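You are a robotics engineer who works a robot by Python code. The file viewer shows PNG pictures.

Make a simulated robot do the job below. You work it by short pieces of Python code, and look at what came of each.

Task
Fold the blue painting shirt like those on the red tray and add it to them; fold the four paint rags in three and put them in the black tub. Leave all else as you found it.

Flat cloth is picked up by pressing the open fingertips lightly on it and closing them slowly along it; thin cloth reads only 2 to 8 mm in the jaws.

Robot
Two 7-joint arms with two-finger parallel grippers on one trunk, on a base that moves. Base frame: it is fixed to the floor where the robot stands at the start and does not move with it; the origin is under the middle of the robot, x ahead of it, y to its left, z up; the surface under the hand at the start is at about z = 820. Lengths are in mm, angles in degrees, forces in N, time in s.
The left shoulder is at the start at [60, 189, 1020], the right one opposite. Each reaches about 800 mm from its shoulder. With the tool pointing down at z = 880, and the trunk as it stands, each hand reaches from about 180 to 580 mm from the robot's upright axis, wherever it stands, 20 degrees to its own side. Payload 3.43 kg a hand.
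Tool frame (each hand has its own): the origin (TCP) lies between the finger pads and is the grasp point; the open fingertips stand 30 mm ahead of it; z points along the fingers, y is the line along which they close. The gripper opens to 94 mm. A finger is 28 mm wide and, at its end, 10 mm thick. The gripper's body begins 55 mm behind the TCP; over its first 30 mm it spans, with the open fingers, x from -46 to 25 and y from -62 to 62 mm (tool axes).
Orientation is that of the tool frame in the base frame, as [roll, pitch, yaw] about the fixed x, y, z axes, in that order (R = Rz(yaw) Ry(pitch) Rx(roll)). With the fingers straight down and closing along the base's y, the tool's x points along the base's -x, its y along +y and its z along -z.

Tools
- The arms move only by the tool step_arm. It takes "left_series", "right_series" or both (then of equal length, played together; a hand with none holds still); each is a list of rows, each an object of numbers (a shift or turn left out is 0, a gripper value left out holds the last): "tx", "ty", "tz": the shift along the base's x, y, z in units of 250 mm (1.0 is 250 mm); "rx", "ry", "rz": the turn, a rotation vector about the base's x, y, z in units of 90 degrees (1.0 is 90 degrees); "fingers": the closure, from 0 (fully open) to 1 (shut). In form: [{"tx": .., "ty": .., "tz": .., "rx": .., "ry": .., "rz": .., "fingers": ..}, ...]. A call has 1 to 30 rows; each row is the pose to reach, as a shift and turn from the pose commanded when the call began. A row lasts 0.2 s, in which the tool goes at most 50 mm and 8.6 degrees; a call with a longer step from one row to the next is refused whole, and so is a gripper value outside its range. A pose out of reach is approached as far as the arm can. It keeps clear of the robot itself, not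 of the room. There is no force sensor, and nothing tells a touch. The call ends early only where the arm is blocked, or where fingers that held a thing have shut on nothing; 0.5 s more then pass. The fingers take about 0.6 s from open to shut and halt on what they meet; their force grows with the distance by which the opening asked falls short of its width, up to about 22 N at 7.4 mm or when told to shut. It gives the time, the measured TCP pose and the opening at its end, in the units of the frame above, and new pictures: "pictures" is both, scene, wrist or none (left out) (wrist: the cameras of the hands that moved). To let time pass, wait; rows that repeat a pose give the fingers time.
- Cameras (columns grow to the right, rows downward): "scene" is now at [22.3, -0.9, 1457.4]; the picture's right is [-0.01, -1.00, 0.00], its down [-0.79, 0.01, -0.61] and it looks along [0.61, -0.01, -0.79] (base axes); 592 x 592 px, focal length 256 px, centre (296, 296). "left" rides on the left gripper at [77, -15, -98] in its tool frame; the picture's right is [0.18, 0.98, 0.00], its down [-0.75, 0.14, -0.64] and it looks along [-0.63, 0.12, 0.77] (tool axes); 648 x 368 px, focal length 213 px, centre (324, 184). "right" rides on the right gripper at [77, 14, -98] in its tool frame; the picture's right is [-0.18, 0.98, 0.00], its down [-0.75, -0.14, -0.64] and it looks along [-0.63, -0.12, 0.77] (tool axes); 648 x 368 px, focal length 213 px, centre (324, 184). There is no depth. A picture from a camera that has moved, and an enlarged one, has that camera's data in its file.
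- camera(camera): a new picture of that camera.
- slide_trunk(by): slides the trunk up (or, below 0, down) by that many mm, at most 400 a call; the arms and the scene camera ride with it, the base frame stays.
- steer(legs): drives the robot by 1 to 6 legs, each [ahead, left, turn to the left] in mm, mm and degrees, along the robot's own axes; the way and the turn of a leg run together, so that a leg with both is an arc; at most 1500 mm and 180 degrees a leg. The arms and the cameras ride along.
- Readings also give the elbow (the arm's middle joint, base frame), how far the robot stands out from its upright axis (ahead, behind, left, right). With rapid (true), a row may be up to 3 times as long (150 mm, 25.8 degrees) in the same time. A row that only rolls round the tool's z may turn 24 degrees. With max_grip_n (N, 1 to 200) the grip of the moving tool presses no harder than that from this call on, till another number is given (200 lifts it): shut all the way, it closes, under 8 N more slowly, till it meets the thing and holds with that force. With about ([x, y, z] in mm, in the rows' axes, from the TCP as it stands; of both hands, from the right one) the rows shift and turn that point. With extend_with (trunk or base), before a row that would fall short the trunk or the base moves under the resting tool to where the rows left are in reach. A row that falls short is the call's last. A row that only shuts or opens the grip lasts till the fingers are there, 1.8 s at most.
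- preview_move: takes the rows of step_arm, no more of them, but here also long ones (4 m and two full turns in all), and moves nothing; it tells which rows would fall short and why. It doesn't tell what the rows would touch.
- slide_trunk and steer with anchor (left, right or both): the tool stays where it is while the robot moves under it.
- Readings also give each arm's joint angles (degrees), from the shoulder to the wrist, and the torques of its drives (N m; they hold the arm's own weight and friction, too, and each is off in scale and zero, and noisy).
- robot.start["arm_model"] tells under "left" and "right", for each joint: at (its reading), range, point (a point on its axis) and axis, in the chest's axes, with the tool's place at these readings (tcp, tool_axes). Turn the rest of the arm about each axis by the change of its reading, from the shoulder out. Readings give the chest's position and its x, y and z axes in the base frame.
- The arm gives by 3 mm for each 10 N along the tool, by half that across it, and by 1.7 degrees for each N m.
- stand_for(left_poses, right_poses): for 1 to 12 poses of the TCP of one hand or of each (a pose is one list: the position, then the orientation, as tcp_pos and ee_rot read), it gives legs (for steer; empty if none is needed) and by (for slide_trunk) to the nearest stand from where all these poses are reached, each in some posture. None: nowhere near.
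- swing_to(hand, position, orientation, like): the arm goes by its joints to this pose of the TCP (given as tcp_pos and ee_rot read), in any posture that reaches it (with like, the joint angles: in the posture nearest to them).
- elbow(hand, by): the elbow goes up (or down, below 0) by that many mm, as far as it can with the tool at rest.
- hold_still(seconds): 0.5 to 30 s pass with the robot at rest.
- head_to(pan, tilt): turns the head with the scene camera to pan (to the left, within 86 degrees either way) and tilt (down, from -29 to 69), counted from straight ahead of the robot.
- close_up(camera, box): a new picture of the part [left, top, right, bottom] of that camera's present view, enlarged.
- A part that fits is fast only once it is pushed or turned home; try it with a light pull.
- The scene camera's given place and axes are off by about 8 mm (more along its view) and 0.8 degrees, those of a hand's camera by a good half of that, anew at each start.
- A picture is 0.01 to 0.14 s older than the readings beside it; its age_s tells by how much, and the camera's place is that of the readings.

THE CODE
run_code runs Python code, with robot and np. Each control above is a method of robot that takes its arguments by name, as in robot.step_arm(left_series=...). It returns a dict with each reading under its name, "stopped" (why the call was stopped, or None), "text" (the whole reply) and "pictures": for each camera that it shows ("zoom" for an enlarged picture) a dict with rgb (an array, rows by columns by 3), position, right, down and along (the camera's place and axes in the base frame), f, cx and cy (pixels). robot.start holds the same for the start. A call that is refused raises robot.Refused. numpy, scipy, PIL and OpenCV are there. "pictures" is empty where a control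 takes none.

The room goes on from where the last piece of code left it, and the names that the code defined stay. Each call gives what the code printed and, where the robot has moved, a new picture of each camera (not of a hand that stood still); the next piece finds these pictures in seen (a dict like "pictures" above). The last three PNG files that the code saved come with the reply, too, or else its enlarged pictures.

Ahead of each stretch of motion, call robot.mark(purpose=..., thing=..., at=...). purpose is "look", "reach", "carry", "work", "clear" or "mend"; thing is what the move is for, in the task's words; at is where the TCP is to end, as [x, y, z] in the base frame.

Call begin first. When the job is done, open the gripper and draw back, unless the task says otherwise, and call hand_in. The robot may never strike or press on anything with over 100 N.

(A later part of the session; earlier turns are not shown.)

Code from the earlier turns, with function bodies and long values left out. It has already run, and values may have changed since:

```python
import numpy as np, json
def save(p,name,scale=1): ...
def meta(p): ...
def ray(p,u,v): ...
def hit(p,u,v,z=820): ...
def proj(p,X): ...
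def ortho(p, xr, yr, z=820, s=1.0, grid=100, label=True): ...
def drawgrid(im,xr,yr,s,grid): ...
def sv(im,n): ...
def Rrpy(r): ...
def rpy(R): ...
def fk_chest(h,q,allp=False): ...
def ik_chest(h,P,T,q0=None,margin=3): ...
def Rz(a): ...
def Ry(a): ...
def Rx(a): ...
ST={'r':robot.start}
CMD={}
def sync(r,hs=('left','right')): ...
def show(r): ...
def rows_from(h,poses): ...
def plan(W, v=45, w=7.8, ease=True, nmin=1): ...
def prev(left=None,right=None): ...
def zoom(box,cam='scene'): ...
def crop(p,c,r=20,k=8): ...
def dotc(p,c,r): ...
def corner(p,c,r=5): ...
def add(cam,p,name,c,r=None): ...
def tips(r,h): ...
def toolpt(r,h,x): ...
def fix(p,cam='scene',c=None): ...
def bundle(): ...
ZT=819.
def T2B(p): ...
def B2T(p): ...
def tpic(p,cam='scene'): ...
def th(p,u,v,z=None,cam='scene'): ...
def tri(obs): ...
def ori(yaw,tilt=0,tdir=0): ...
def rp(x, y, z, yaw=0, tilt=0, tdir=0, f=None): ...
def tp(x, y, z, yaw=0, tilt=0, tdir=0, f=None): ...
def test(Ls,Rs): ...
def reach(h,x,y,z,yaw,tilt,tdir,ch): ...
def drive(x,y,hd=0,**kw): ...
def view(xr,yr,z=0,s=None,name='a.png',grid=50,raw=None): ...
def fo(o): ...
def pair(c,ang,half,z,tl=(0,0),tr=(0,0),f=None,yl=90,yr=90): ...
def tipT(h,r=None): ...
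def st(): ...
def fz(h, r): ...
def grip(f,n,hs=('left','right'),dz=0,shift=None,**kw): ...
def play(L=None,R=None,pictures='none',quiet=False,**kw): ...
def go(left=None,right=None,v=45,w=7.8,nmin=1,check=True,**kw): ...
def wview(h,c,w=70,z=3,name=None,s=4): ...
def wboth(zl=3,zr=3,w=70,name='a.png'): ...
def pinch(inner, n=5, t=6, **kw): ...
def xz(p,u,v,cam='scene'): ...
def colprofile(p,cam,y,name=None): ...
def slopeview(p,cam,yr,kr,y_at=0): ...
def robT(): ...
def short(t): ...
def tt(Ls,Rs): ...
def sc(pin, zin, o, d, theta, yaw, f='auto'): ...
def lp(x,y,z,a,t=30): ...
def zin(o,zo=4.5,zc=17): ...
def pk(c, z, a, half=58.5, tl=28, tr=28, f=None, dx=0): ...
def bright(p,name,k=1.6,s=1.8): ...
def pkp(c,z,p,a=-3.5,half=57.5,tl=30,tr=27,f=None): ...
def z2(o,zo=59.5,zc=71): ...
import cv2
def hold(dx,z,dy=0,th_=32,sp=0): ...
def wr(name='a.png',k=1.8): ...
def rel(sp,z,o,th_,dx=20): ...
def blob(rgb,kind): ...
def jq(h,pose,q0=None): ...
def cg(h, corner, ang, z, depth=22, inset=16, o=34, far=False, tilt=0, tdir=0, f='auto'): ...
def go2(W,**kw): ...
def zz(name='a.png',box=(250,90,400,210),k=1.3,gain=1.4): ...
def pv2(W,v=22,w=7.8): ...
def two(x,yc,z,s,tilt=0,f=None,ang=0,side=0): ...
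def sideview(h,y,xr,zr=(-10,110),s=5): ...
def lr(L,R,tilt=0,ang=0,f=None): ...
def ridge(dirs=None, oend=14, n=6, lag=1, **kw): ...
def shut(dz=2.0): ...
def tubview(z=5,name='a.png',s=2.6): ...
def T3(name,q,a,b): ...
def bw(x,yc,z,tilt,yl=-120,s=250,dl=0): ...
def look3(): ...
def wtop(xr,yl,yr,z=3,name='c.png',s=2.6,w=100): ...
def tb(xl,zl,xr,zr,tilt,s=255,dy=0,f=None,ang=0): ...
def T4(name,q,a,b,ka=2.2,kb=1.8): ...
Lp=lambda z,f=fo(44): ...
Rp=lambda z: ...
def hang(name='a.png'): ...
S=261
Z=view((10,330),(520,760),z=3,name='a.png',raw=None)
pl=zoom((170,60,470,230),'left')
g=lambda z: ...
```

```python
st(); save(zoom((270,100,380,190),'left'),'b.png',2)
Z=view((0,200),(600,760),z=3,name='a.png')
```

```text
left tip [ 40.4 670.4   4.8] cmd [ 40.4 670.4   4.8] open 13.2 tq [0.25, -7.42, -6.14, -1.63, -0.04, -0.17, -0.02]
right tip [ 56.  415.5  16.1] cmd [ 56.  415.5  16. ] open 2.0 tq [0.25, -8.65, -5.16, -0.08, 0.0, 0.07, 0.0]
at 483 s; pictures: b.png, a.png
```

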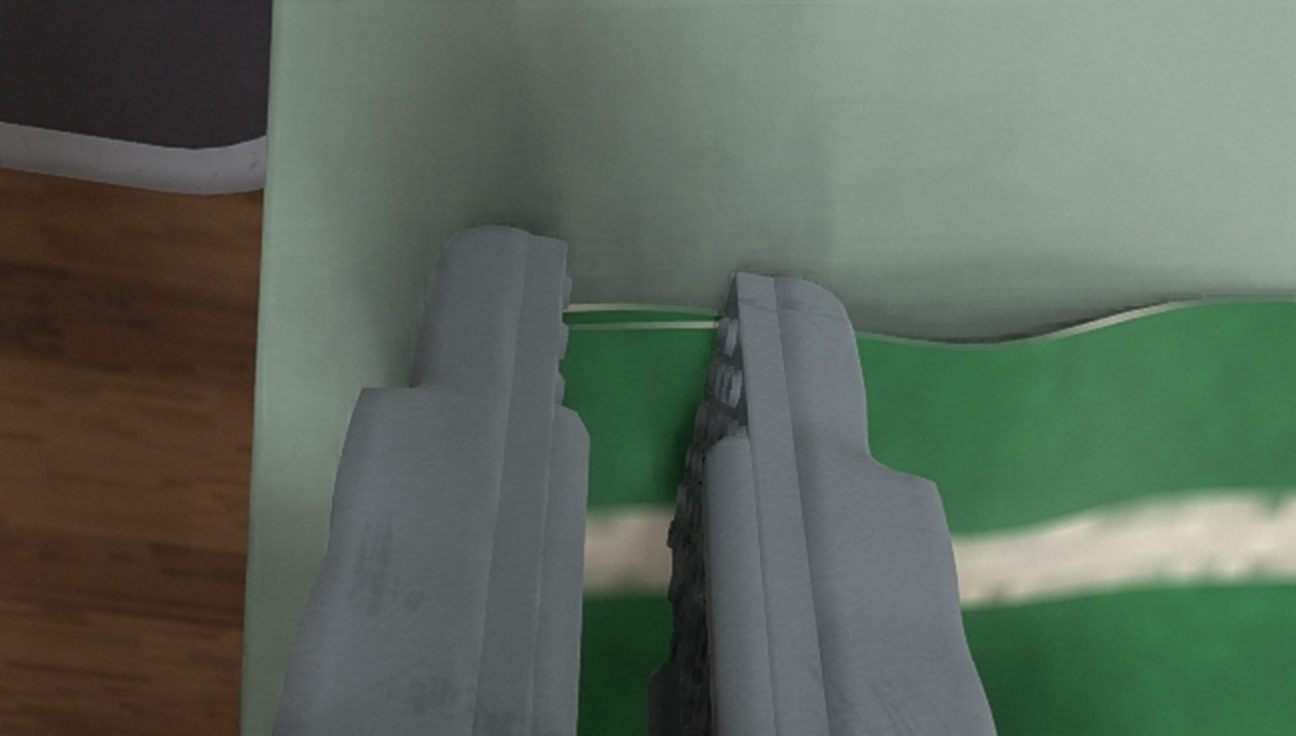

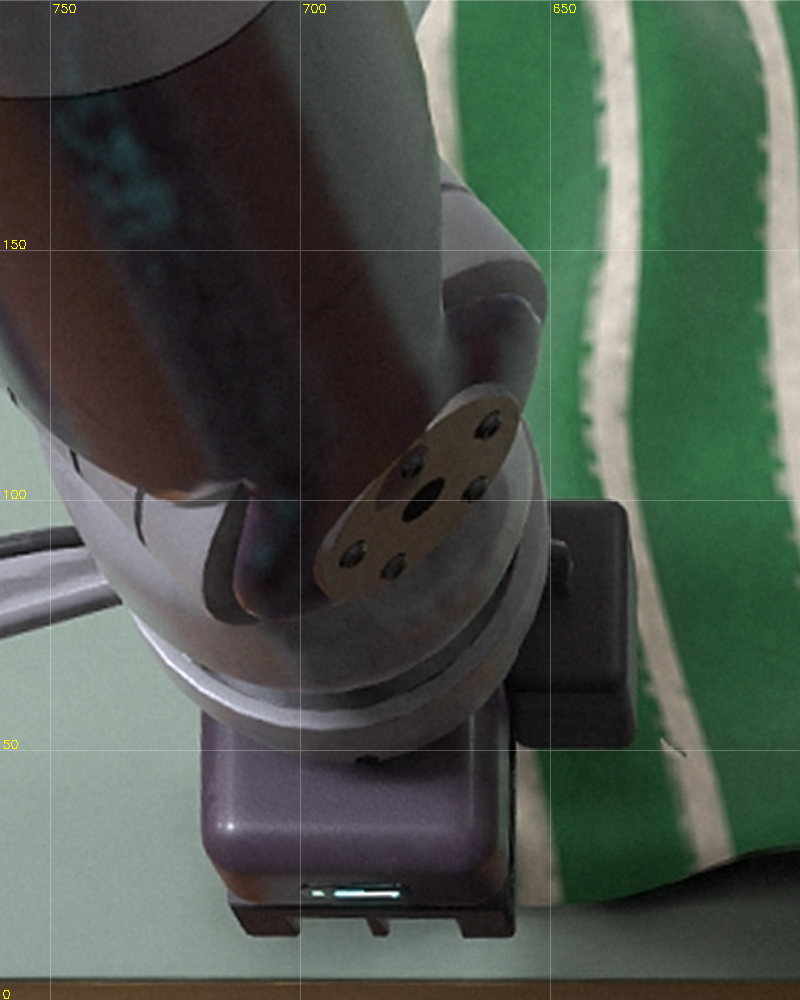

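```python
robot.mark(purpose='mend',thing='green paint rag, left corner',at=T2B([56,671,ZT+42]).tolist())
CMD['left'][2]=fo(13)
go(left=[tp(41,670.5,2.6,-90,1.5,0),tp(66,673,2.6,-90,1.5,0),tp(66,673,14,-90,1.5,0),tp(52,672,14,-90,2.2,0,fo(39))],v=14,quiet=True); st()
sv(wview('left',(60,680),55,z=3,s=7),'a.png'); save(zoom((250,80,400,200),'left'),'b.png',1.5)
```

```text
left tip [ 52.  672.4  13.4] cmd [ 52. 672.  14.] open 38.9 tq [0.25, -7.96, -6.82, -1.22, 0.02, -0.1, -0.07]
right tip [ 56.2 415.4  16. ] cmd [ 56.  415.5  16. ] open 2.0 tq [0.19, -8.68, -5.05, -0.07, 0.08, 0.06, -0.05]
at 485 s; pictures: scene, left, a.png, b.png
```

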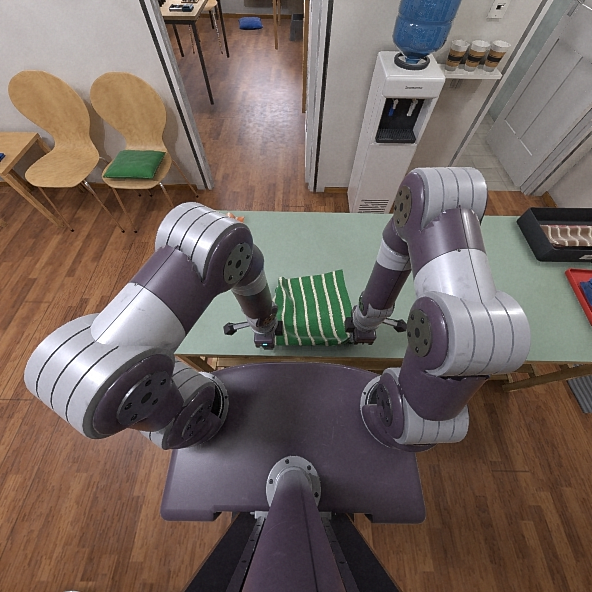

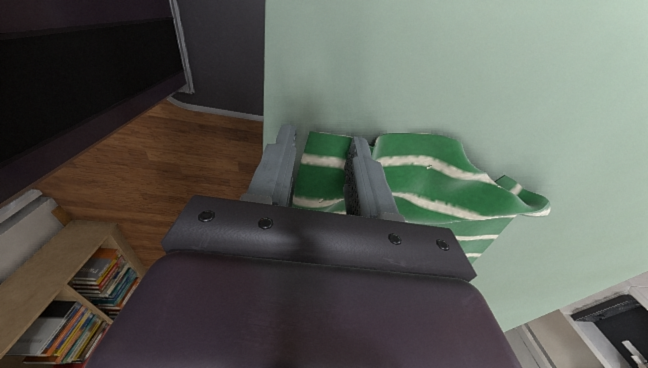

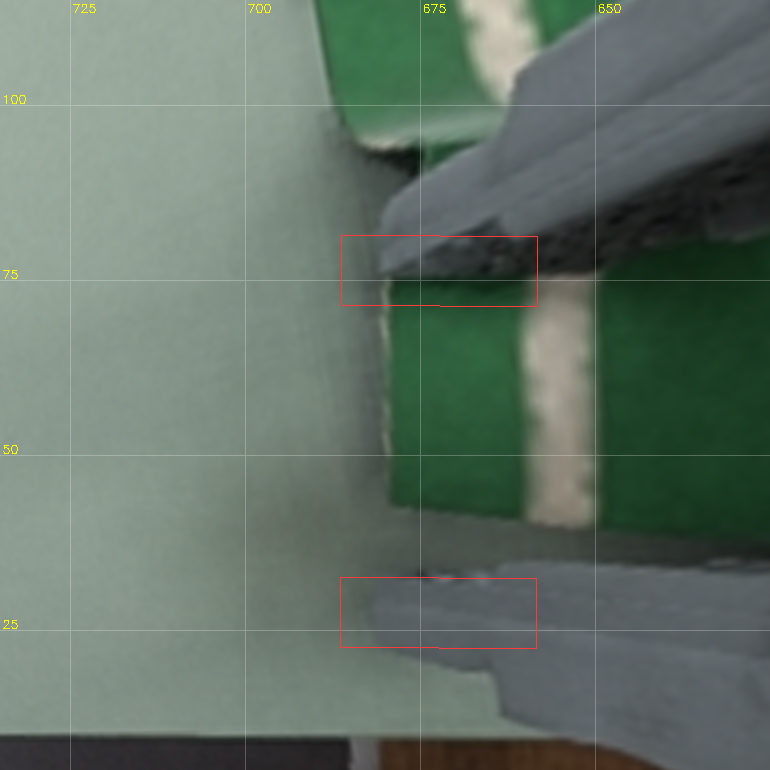

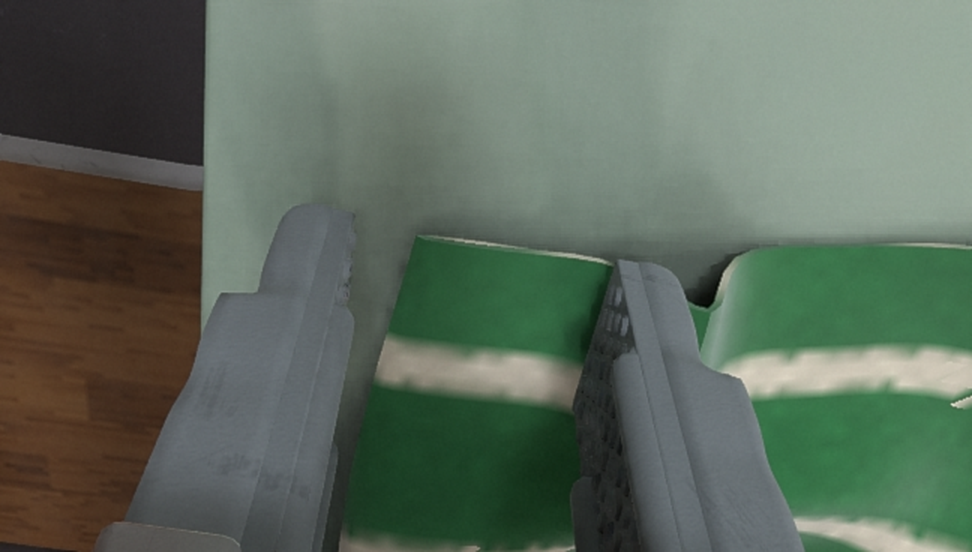

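```python
robot.mark(purpose='reach',thing='green paint rag, first fold line',at=T2B([88,670,ZT+38]).tolist())
L=[tp(54,672,34,-90,1,0,fo(42)),tp(86,670,34,-90,0,0,fo(46)),tp(86,670,30,-90,0,0,fo(46))]
R=[tp(50,415.5,18,90,0,0,fo(26)),tp(62,418,46,90,0,0,fo(40)),tp(112,422,40,90,0,0,fo(49))]
go(L,R,v=25,quiet=True); st()
wtop((10,340),680,420,z=2,name='a.png',s=3,w=70)
Z=view((0,360),(370,730),z=3,name='b.png')
zz('c.png',box=(230,70,420,210),k=1.25,gain=1.3)
```

```text
left tip [ 85.9 670.5  29. ] cmd [ 86. 670.  30.] open 46.9 tq [0.19, -9.61, -6.55, -1.46, 0.01, -0.12, -0.03]
right tip [112.1 422.2  40.1] cmd [112. 422.  40.] open 48.2 tq [0.01, -10.22, -6.14, -0.91, 0.0, 0.05, -0.03]
at 487 s; pictures: scene, right, left, a.png, b.png, c.png
```

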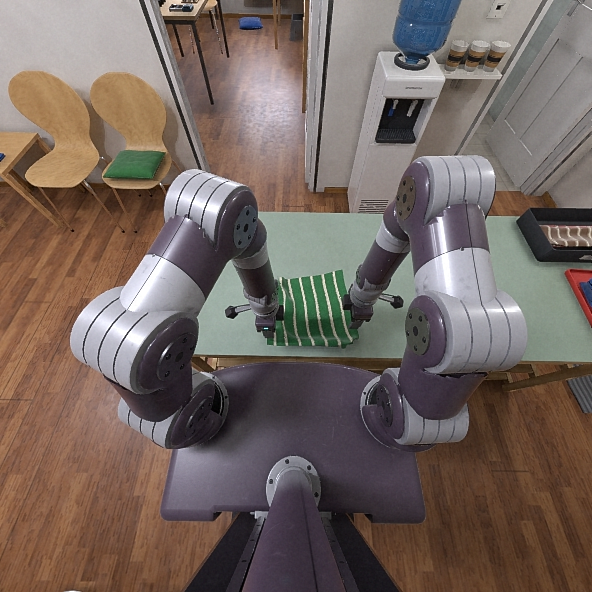

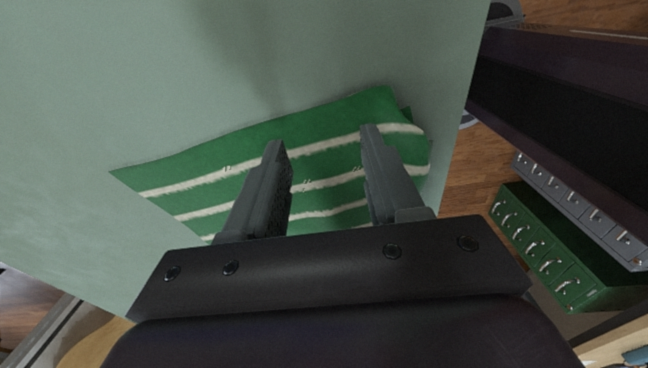

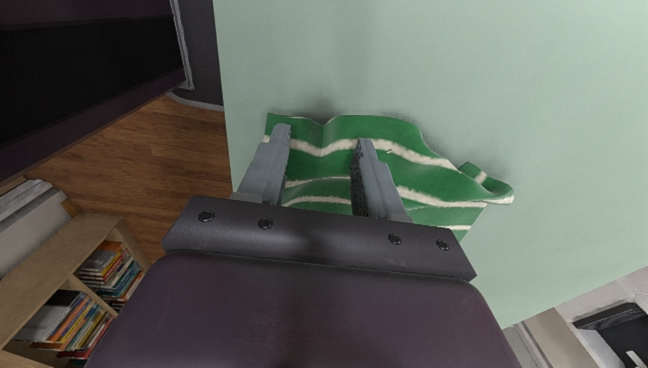

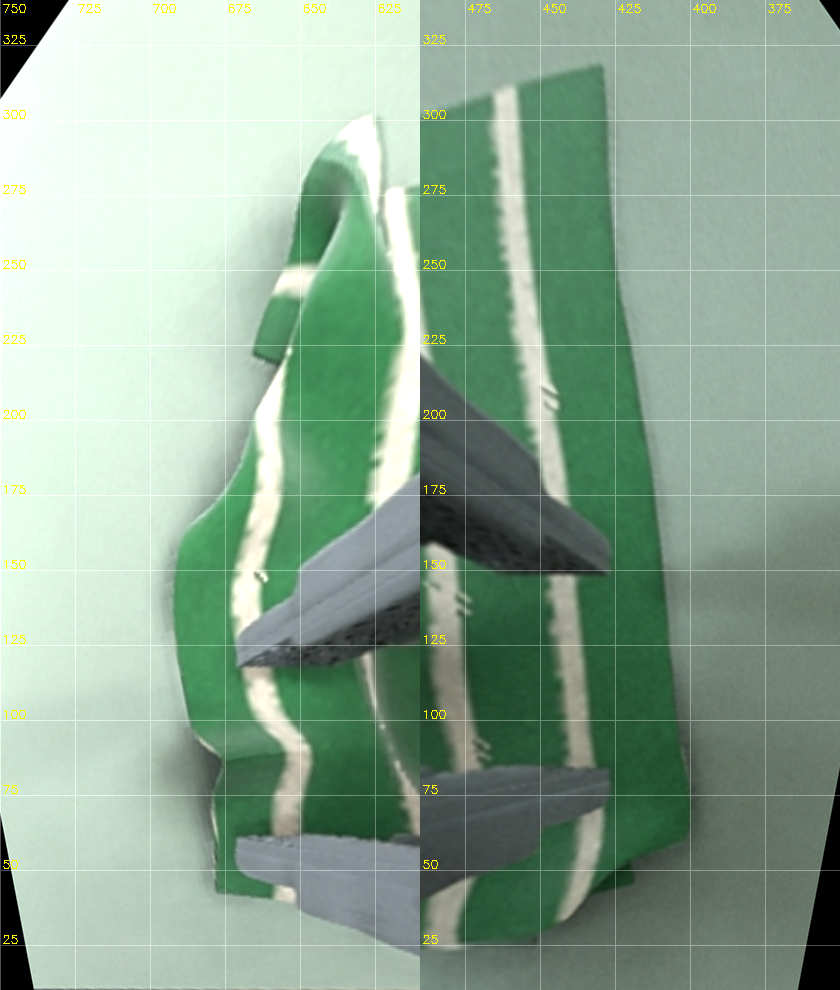

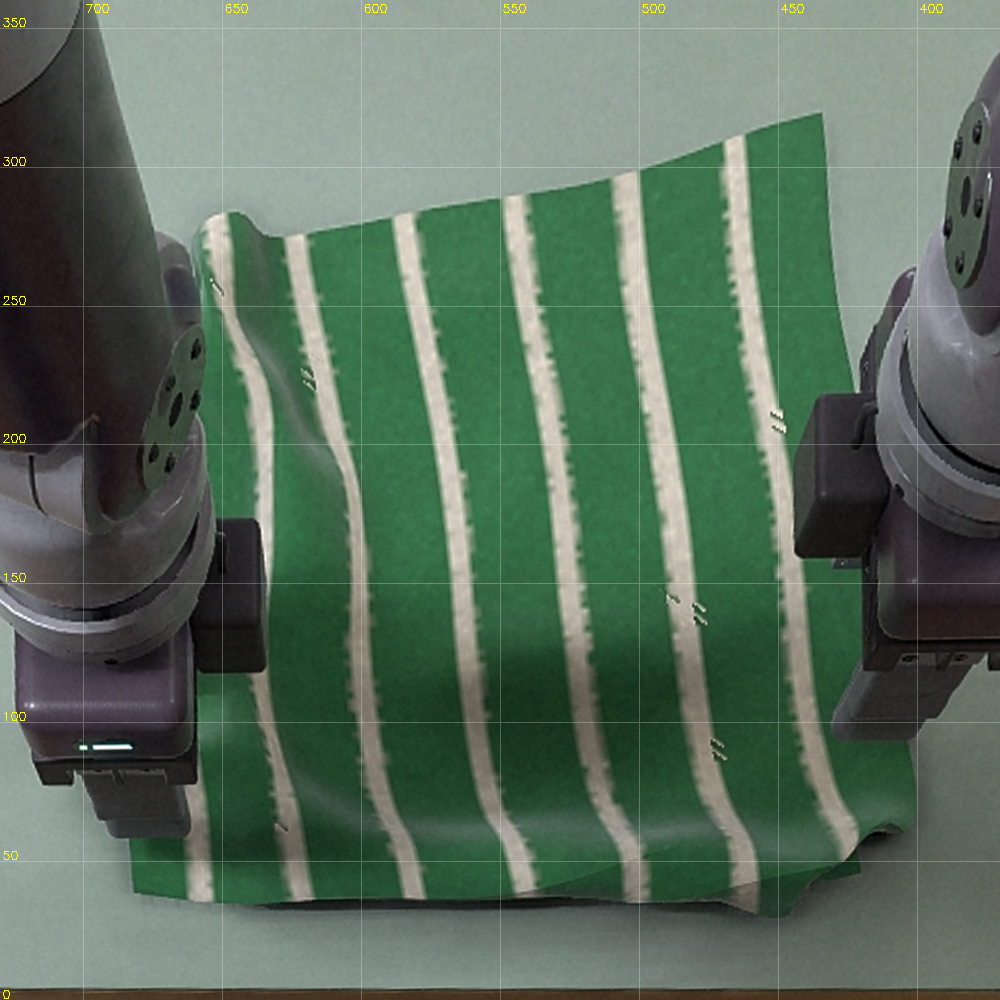

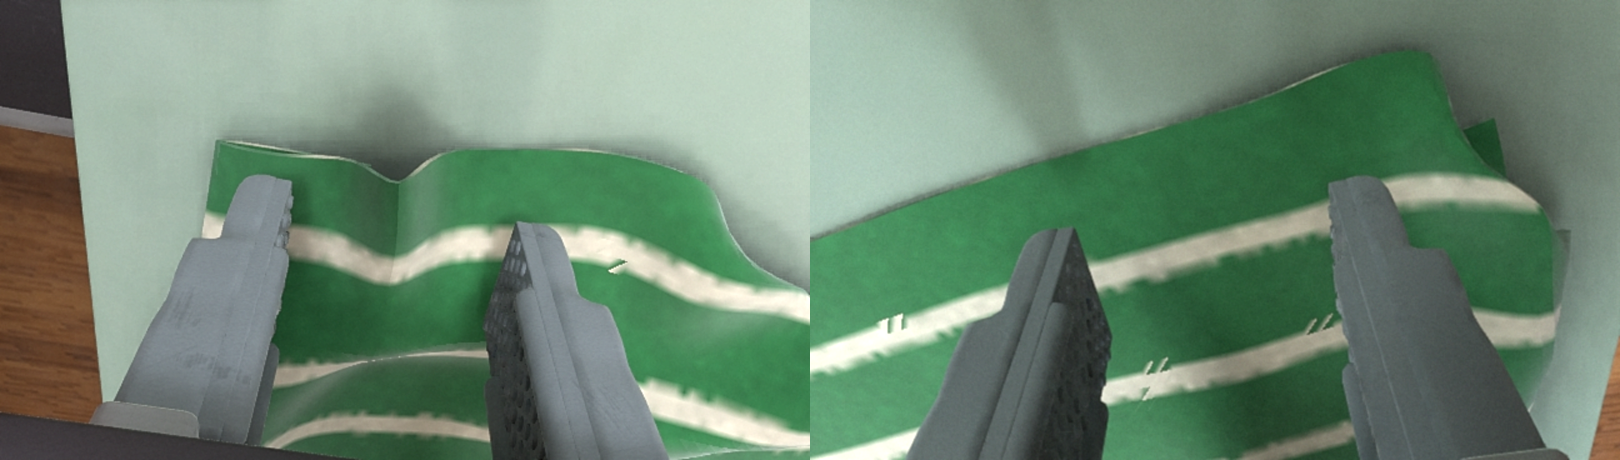

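```python
Lp=lambda z: tp(85,671,z,-90+3,0,0,fo(46))
Rp=lambda z: tp(102.5,419.5,z,96,0.4,186,fo(49))
go2([(Lp(10),Rp(8))],v=18,quiet=True)
go2([(Lp(2.6),Rp(0.7))],v=5,quiet=True); st()
try:
    ridge(None,oend=20,n=6,quiet=True)
except RuntimeError as e: print(e)
st()
zz('a.png',box=(250,80,400,200),k=1.25,gain=1.3)
```

```text
left tip [ 83.9 671.    4.8] cmd [ 85.  671.    2.6] open 44.2 tq [-0.08, -8.34, -6.13, -1.54, 0.05, -0.68, -0.01]
right tip [102.5 419.3   3.8] cmd [102.5 419.5   0.7] open 48.2 tq [-0.09, -7.43, -4.12, -0.47, 0.0, 0.02, -0.04]
left tip [ 82.7 671.4   4.6] cmd [ 85.  671.    2.6] open 20.5 tq [0.8, -8.73, -6.09, -2.16, 0.02, -0.92, -0.04]
right tip [103.2 419.3   3.8] cmd [102.5 419.5   0.7] open 19.1 tq [0.32, -8.3, -4.14, 0.0, 0.03, 0.18, -0.01]
at 491 s; pictures: scene, right, left, a.png
```

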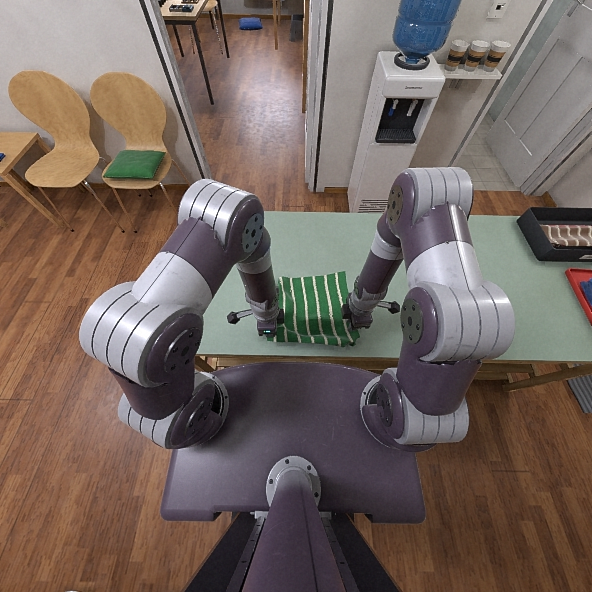

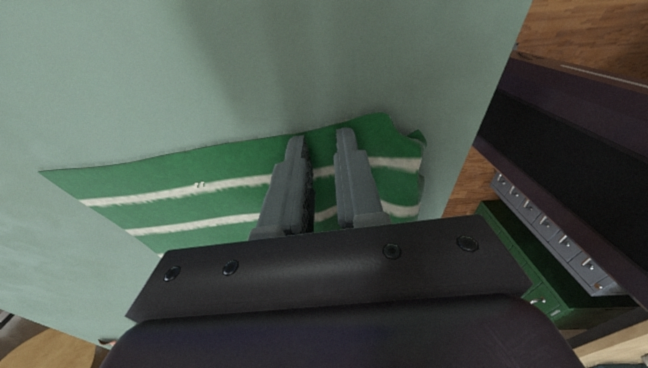

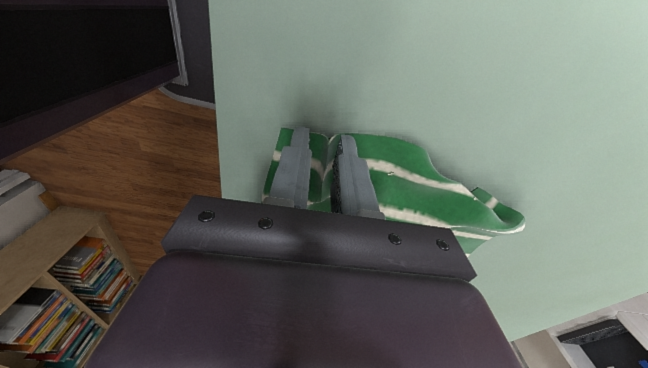

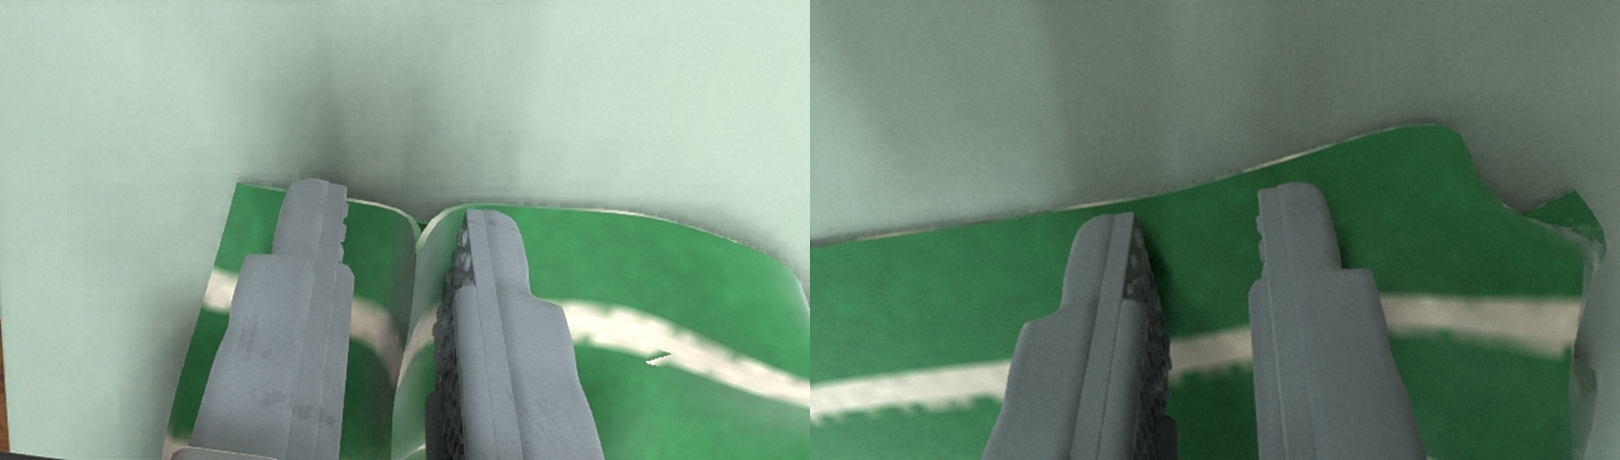

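```python
robot.mark(purpose='mend',thing='green paint rag, right edge',at=T2B([92,418,ZT+31]).tolist())
PL,RL,fl=CMD['left']
L=[(PL+[0,0,1],RL,fo(10)),(PL+[0,0,2],RL,fo(4)),(PL+[0,0,4],RL,1.0),(PL+[0,0,6],RL,1.0)]
R=[tp(102.5,419.5,9,96,0.3,186,fo(19)),tp(99,419,11,96,0.3,186,fo(36)),tp(95,418.5,11,96,0.3,186,fo(53)),tp(91,418,11,96,0.3,186,fo(69))]
play(L,R,quiet=True); st()
q=tpic(robot.camera(camera='right')['pictures']['right'],'right')
sv(np.clip(ortho(q,(10,330),(370,470),z=ZT+2,s=3.2,grid=25)*1.3,0,255).astype(np.uint8),'a.png')
```

```text
left tip [ 84.7 670.6   7.9] cmd [ 85.  671.    8.6] open 3.0 tq [0.44, -10.05, -6.88, -0.92, -0.02, 0.01, -0.02]
right tip [ 91.5 418.   10.8] cmd [ 91. 418.  11.] open 68.6 tq [0.35, -10.38, -5.77, -0.42, 0.02, 0.15, -0.02]
at 492 s; pictures: scene, right, left, a.png
```

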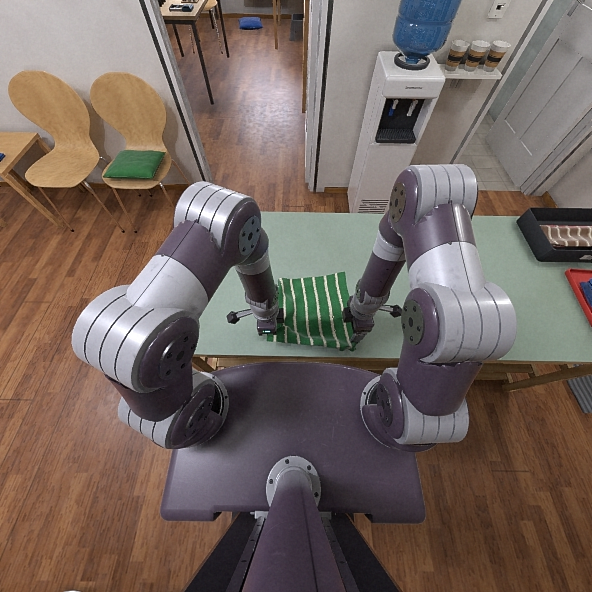

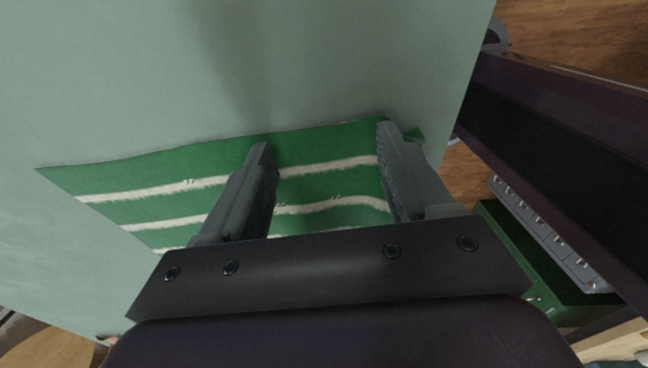

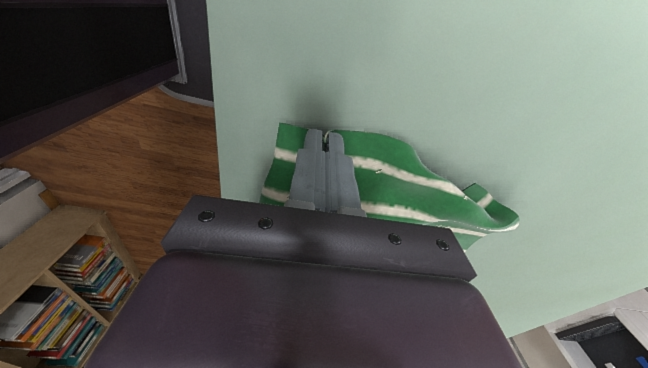

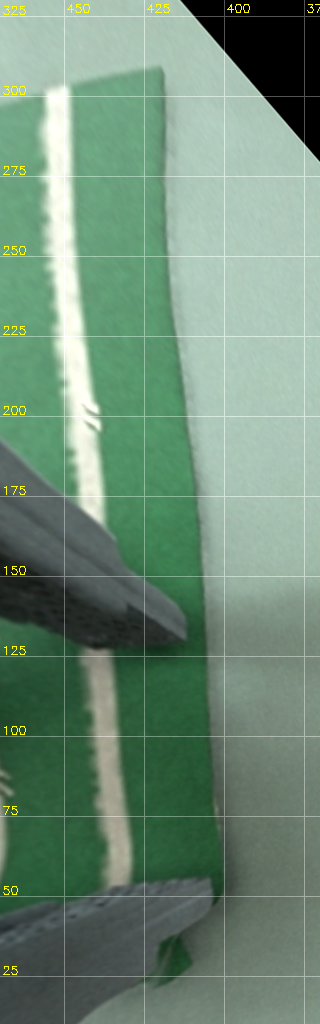

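```python
Rp=lambda z: tp(94.5,418,z,93,0.2,183,fo(69))
go(right=[Rp(7),Rp(0.7)],v=6,quiet=True); st()
try:
    grip(fo(40),6,hs=('right',),quiet=True)
except RuntimeError as e: print(e)
st()
save(zoom((230,70,420,210),'right'),'a.png',1.6)
```

```text
left tip [ 84.4 670.5   8. ] cmd [ 85.  671.    8.6] open 3.0 tq [0.38, -9.44, -6.37, -1.21, 0.06, -0.08, -0.1]
right tip [ 94.8 417.9   3.6] cmd [ 94.5 418.    0.7] open 68.6 tq [0.07, -7.7, -3.89, -0.28, -0.08, 0.02, 0.02]
left tip [ 85.3 671.9   8. ] cmd [ 85.  671.    8.6] open 3.0 tq [0.3, -10.04, -6.74, -1.0, 0.04, -0.07, -0.07]
right tip [ 95.4 418.1   3.7] cmd [ 94.5 418.    0.7] open 39.3 tq [0.22, -7.74, -3.73, -0.12, 0.1, 0.15, -0.07]
at 496 s; pictures: scene, right, a.png
```

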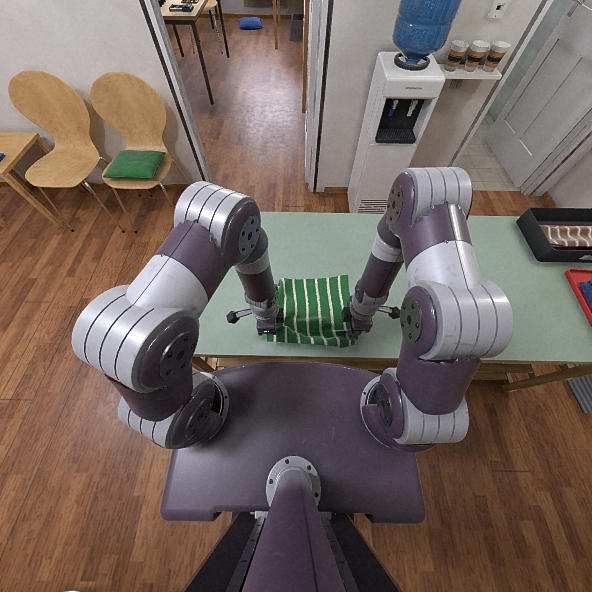

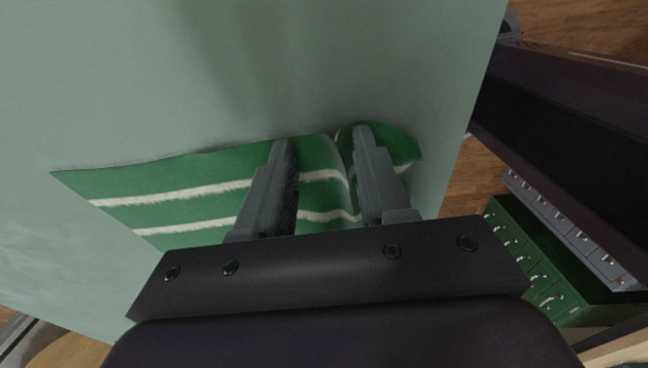

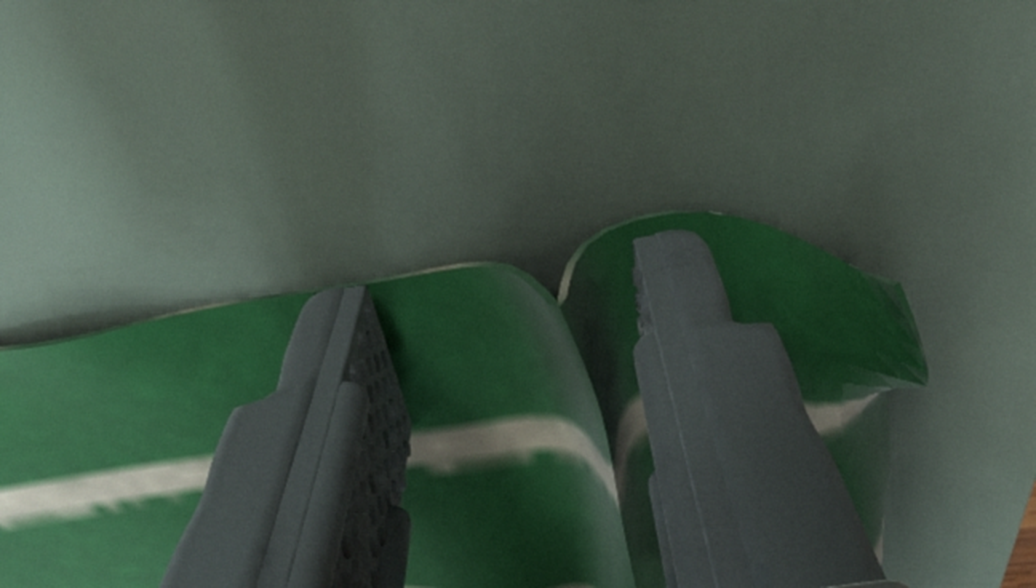

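```python
R=[tp(93,418,2.0,93,0.2,183,fo(31)),tp(91,418,3.0,93,0.2,183,fo(22)),tp(89,418,3.6,93,0.2,183,fo(13)),tp(88,418,4,93,0.2,183,fo(5)),tp(88,418,5,93,0.2,183,1.0),tp(88,418,7,93,0.2,183,1.0)]
try: play(None,R,quiet=True)
except RuntimeError as e: print(e)
st()
robot.mark(purpose='work',thing='green paint rag, first fold',at=T2B([230,560,ZT+300]).tolist())
W=[two(95,546,70,253,1),two(150,555,170,256,10),two(215,570,262,258,20)]
print(pv2(W)); go2(W,v=28,quiet=True); st(); hang()
```

```text
left tip [ 85.3 671.6   8.2] cmd [ 85.  671.    8.6] open 3.0 tq [0.36, -9.72, -6.68, -1.19, 0.01, -0.06, -0.07]
right tip [ 88.6 417.9   6.9] cmd [ 88. 418.   7.] open 3.0 tq [0.19, -10.03, -5.54, -0.34, 0.03, 0.1, 0.02]
(14, 'every row is in reach')
left tip [215.6 699.1 261.7] cmd [215. 699. 262.] open 3.0 tq [0.2, -8.37, -7.87, -4.94, 0.01, -0.53, -0.14]
right tip [215.2 441.2 262.1] cmd [215. 441. 262.] open 3.0 tq [0.64, -7.9, -7.02, -4.59, 0.05, -0.33, -0.08]
at 502 s; pictures: scene, right, left, a.png
```

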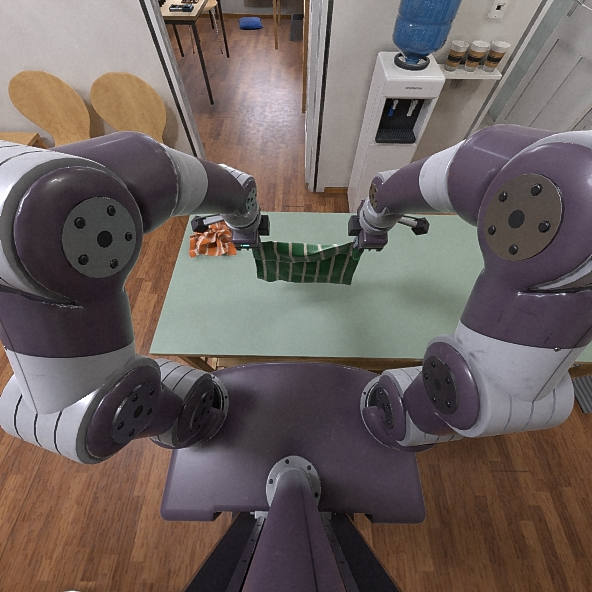

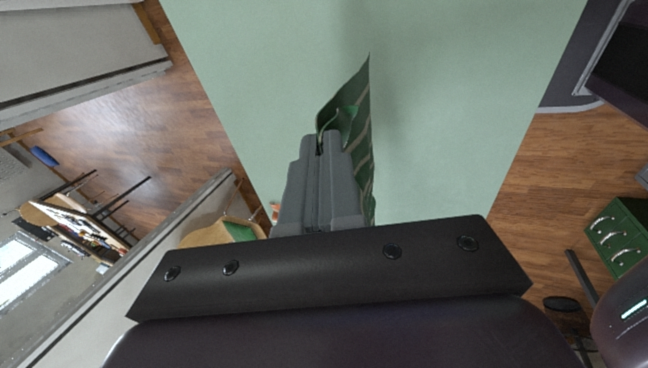

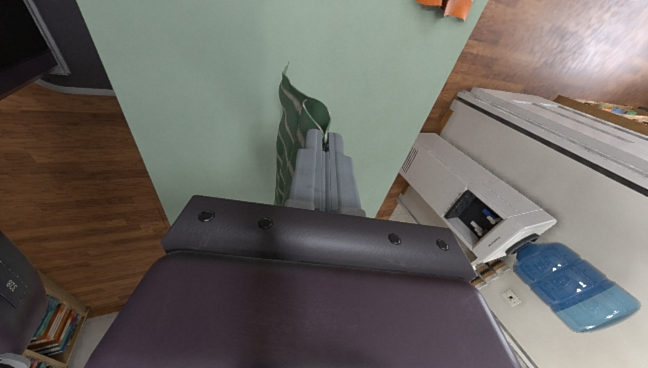

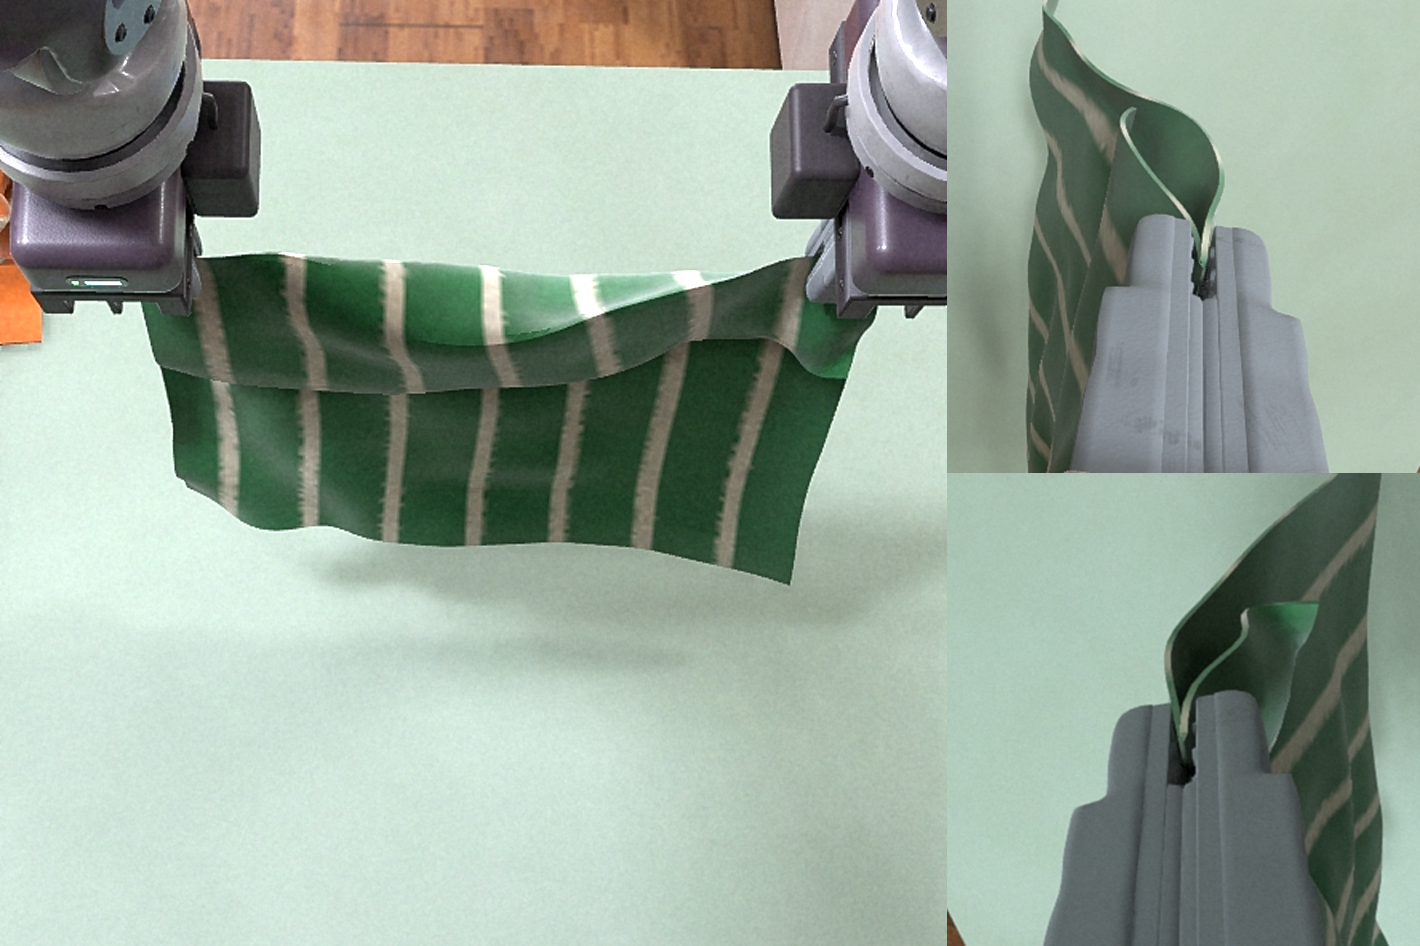

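```python
p=zoom((245,215,375,315)); qZ=tpic(p); sv(np.clip(cv2.resize(p['rgb'],None,fx=2.2,fy=2.2,interpolation=cv2.INTER_CUBIC)*1.4,0,255).astype(np.uint8),'a.png')
pl=zoom((230,45,410,165),'left'); qL=tpic(pl,'left'); sv(np.clip(cv2.resize(pl['rgb'],None,fx=2.2,fy=2.2,interpolation=cv2.INTER_CUBIC)*1.4,0,255).astype(np.uint8),'b.png')
pr=zoom((250,40,430,160),'right'); qR=tpic(pr,'right'); sv(np.clip(cv2.resize(pr['rgb'],None,fx=2.2,fy=2.2,interpolation=cv2.INTER_CUBIC)*1.6,0,255).astype(np.uint8),'c.png')
```

```text
at 502 s; pictures: a.png, b.png, c.png
```

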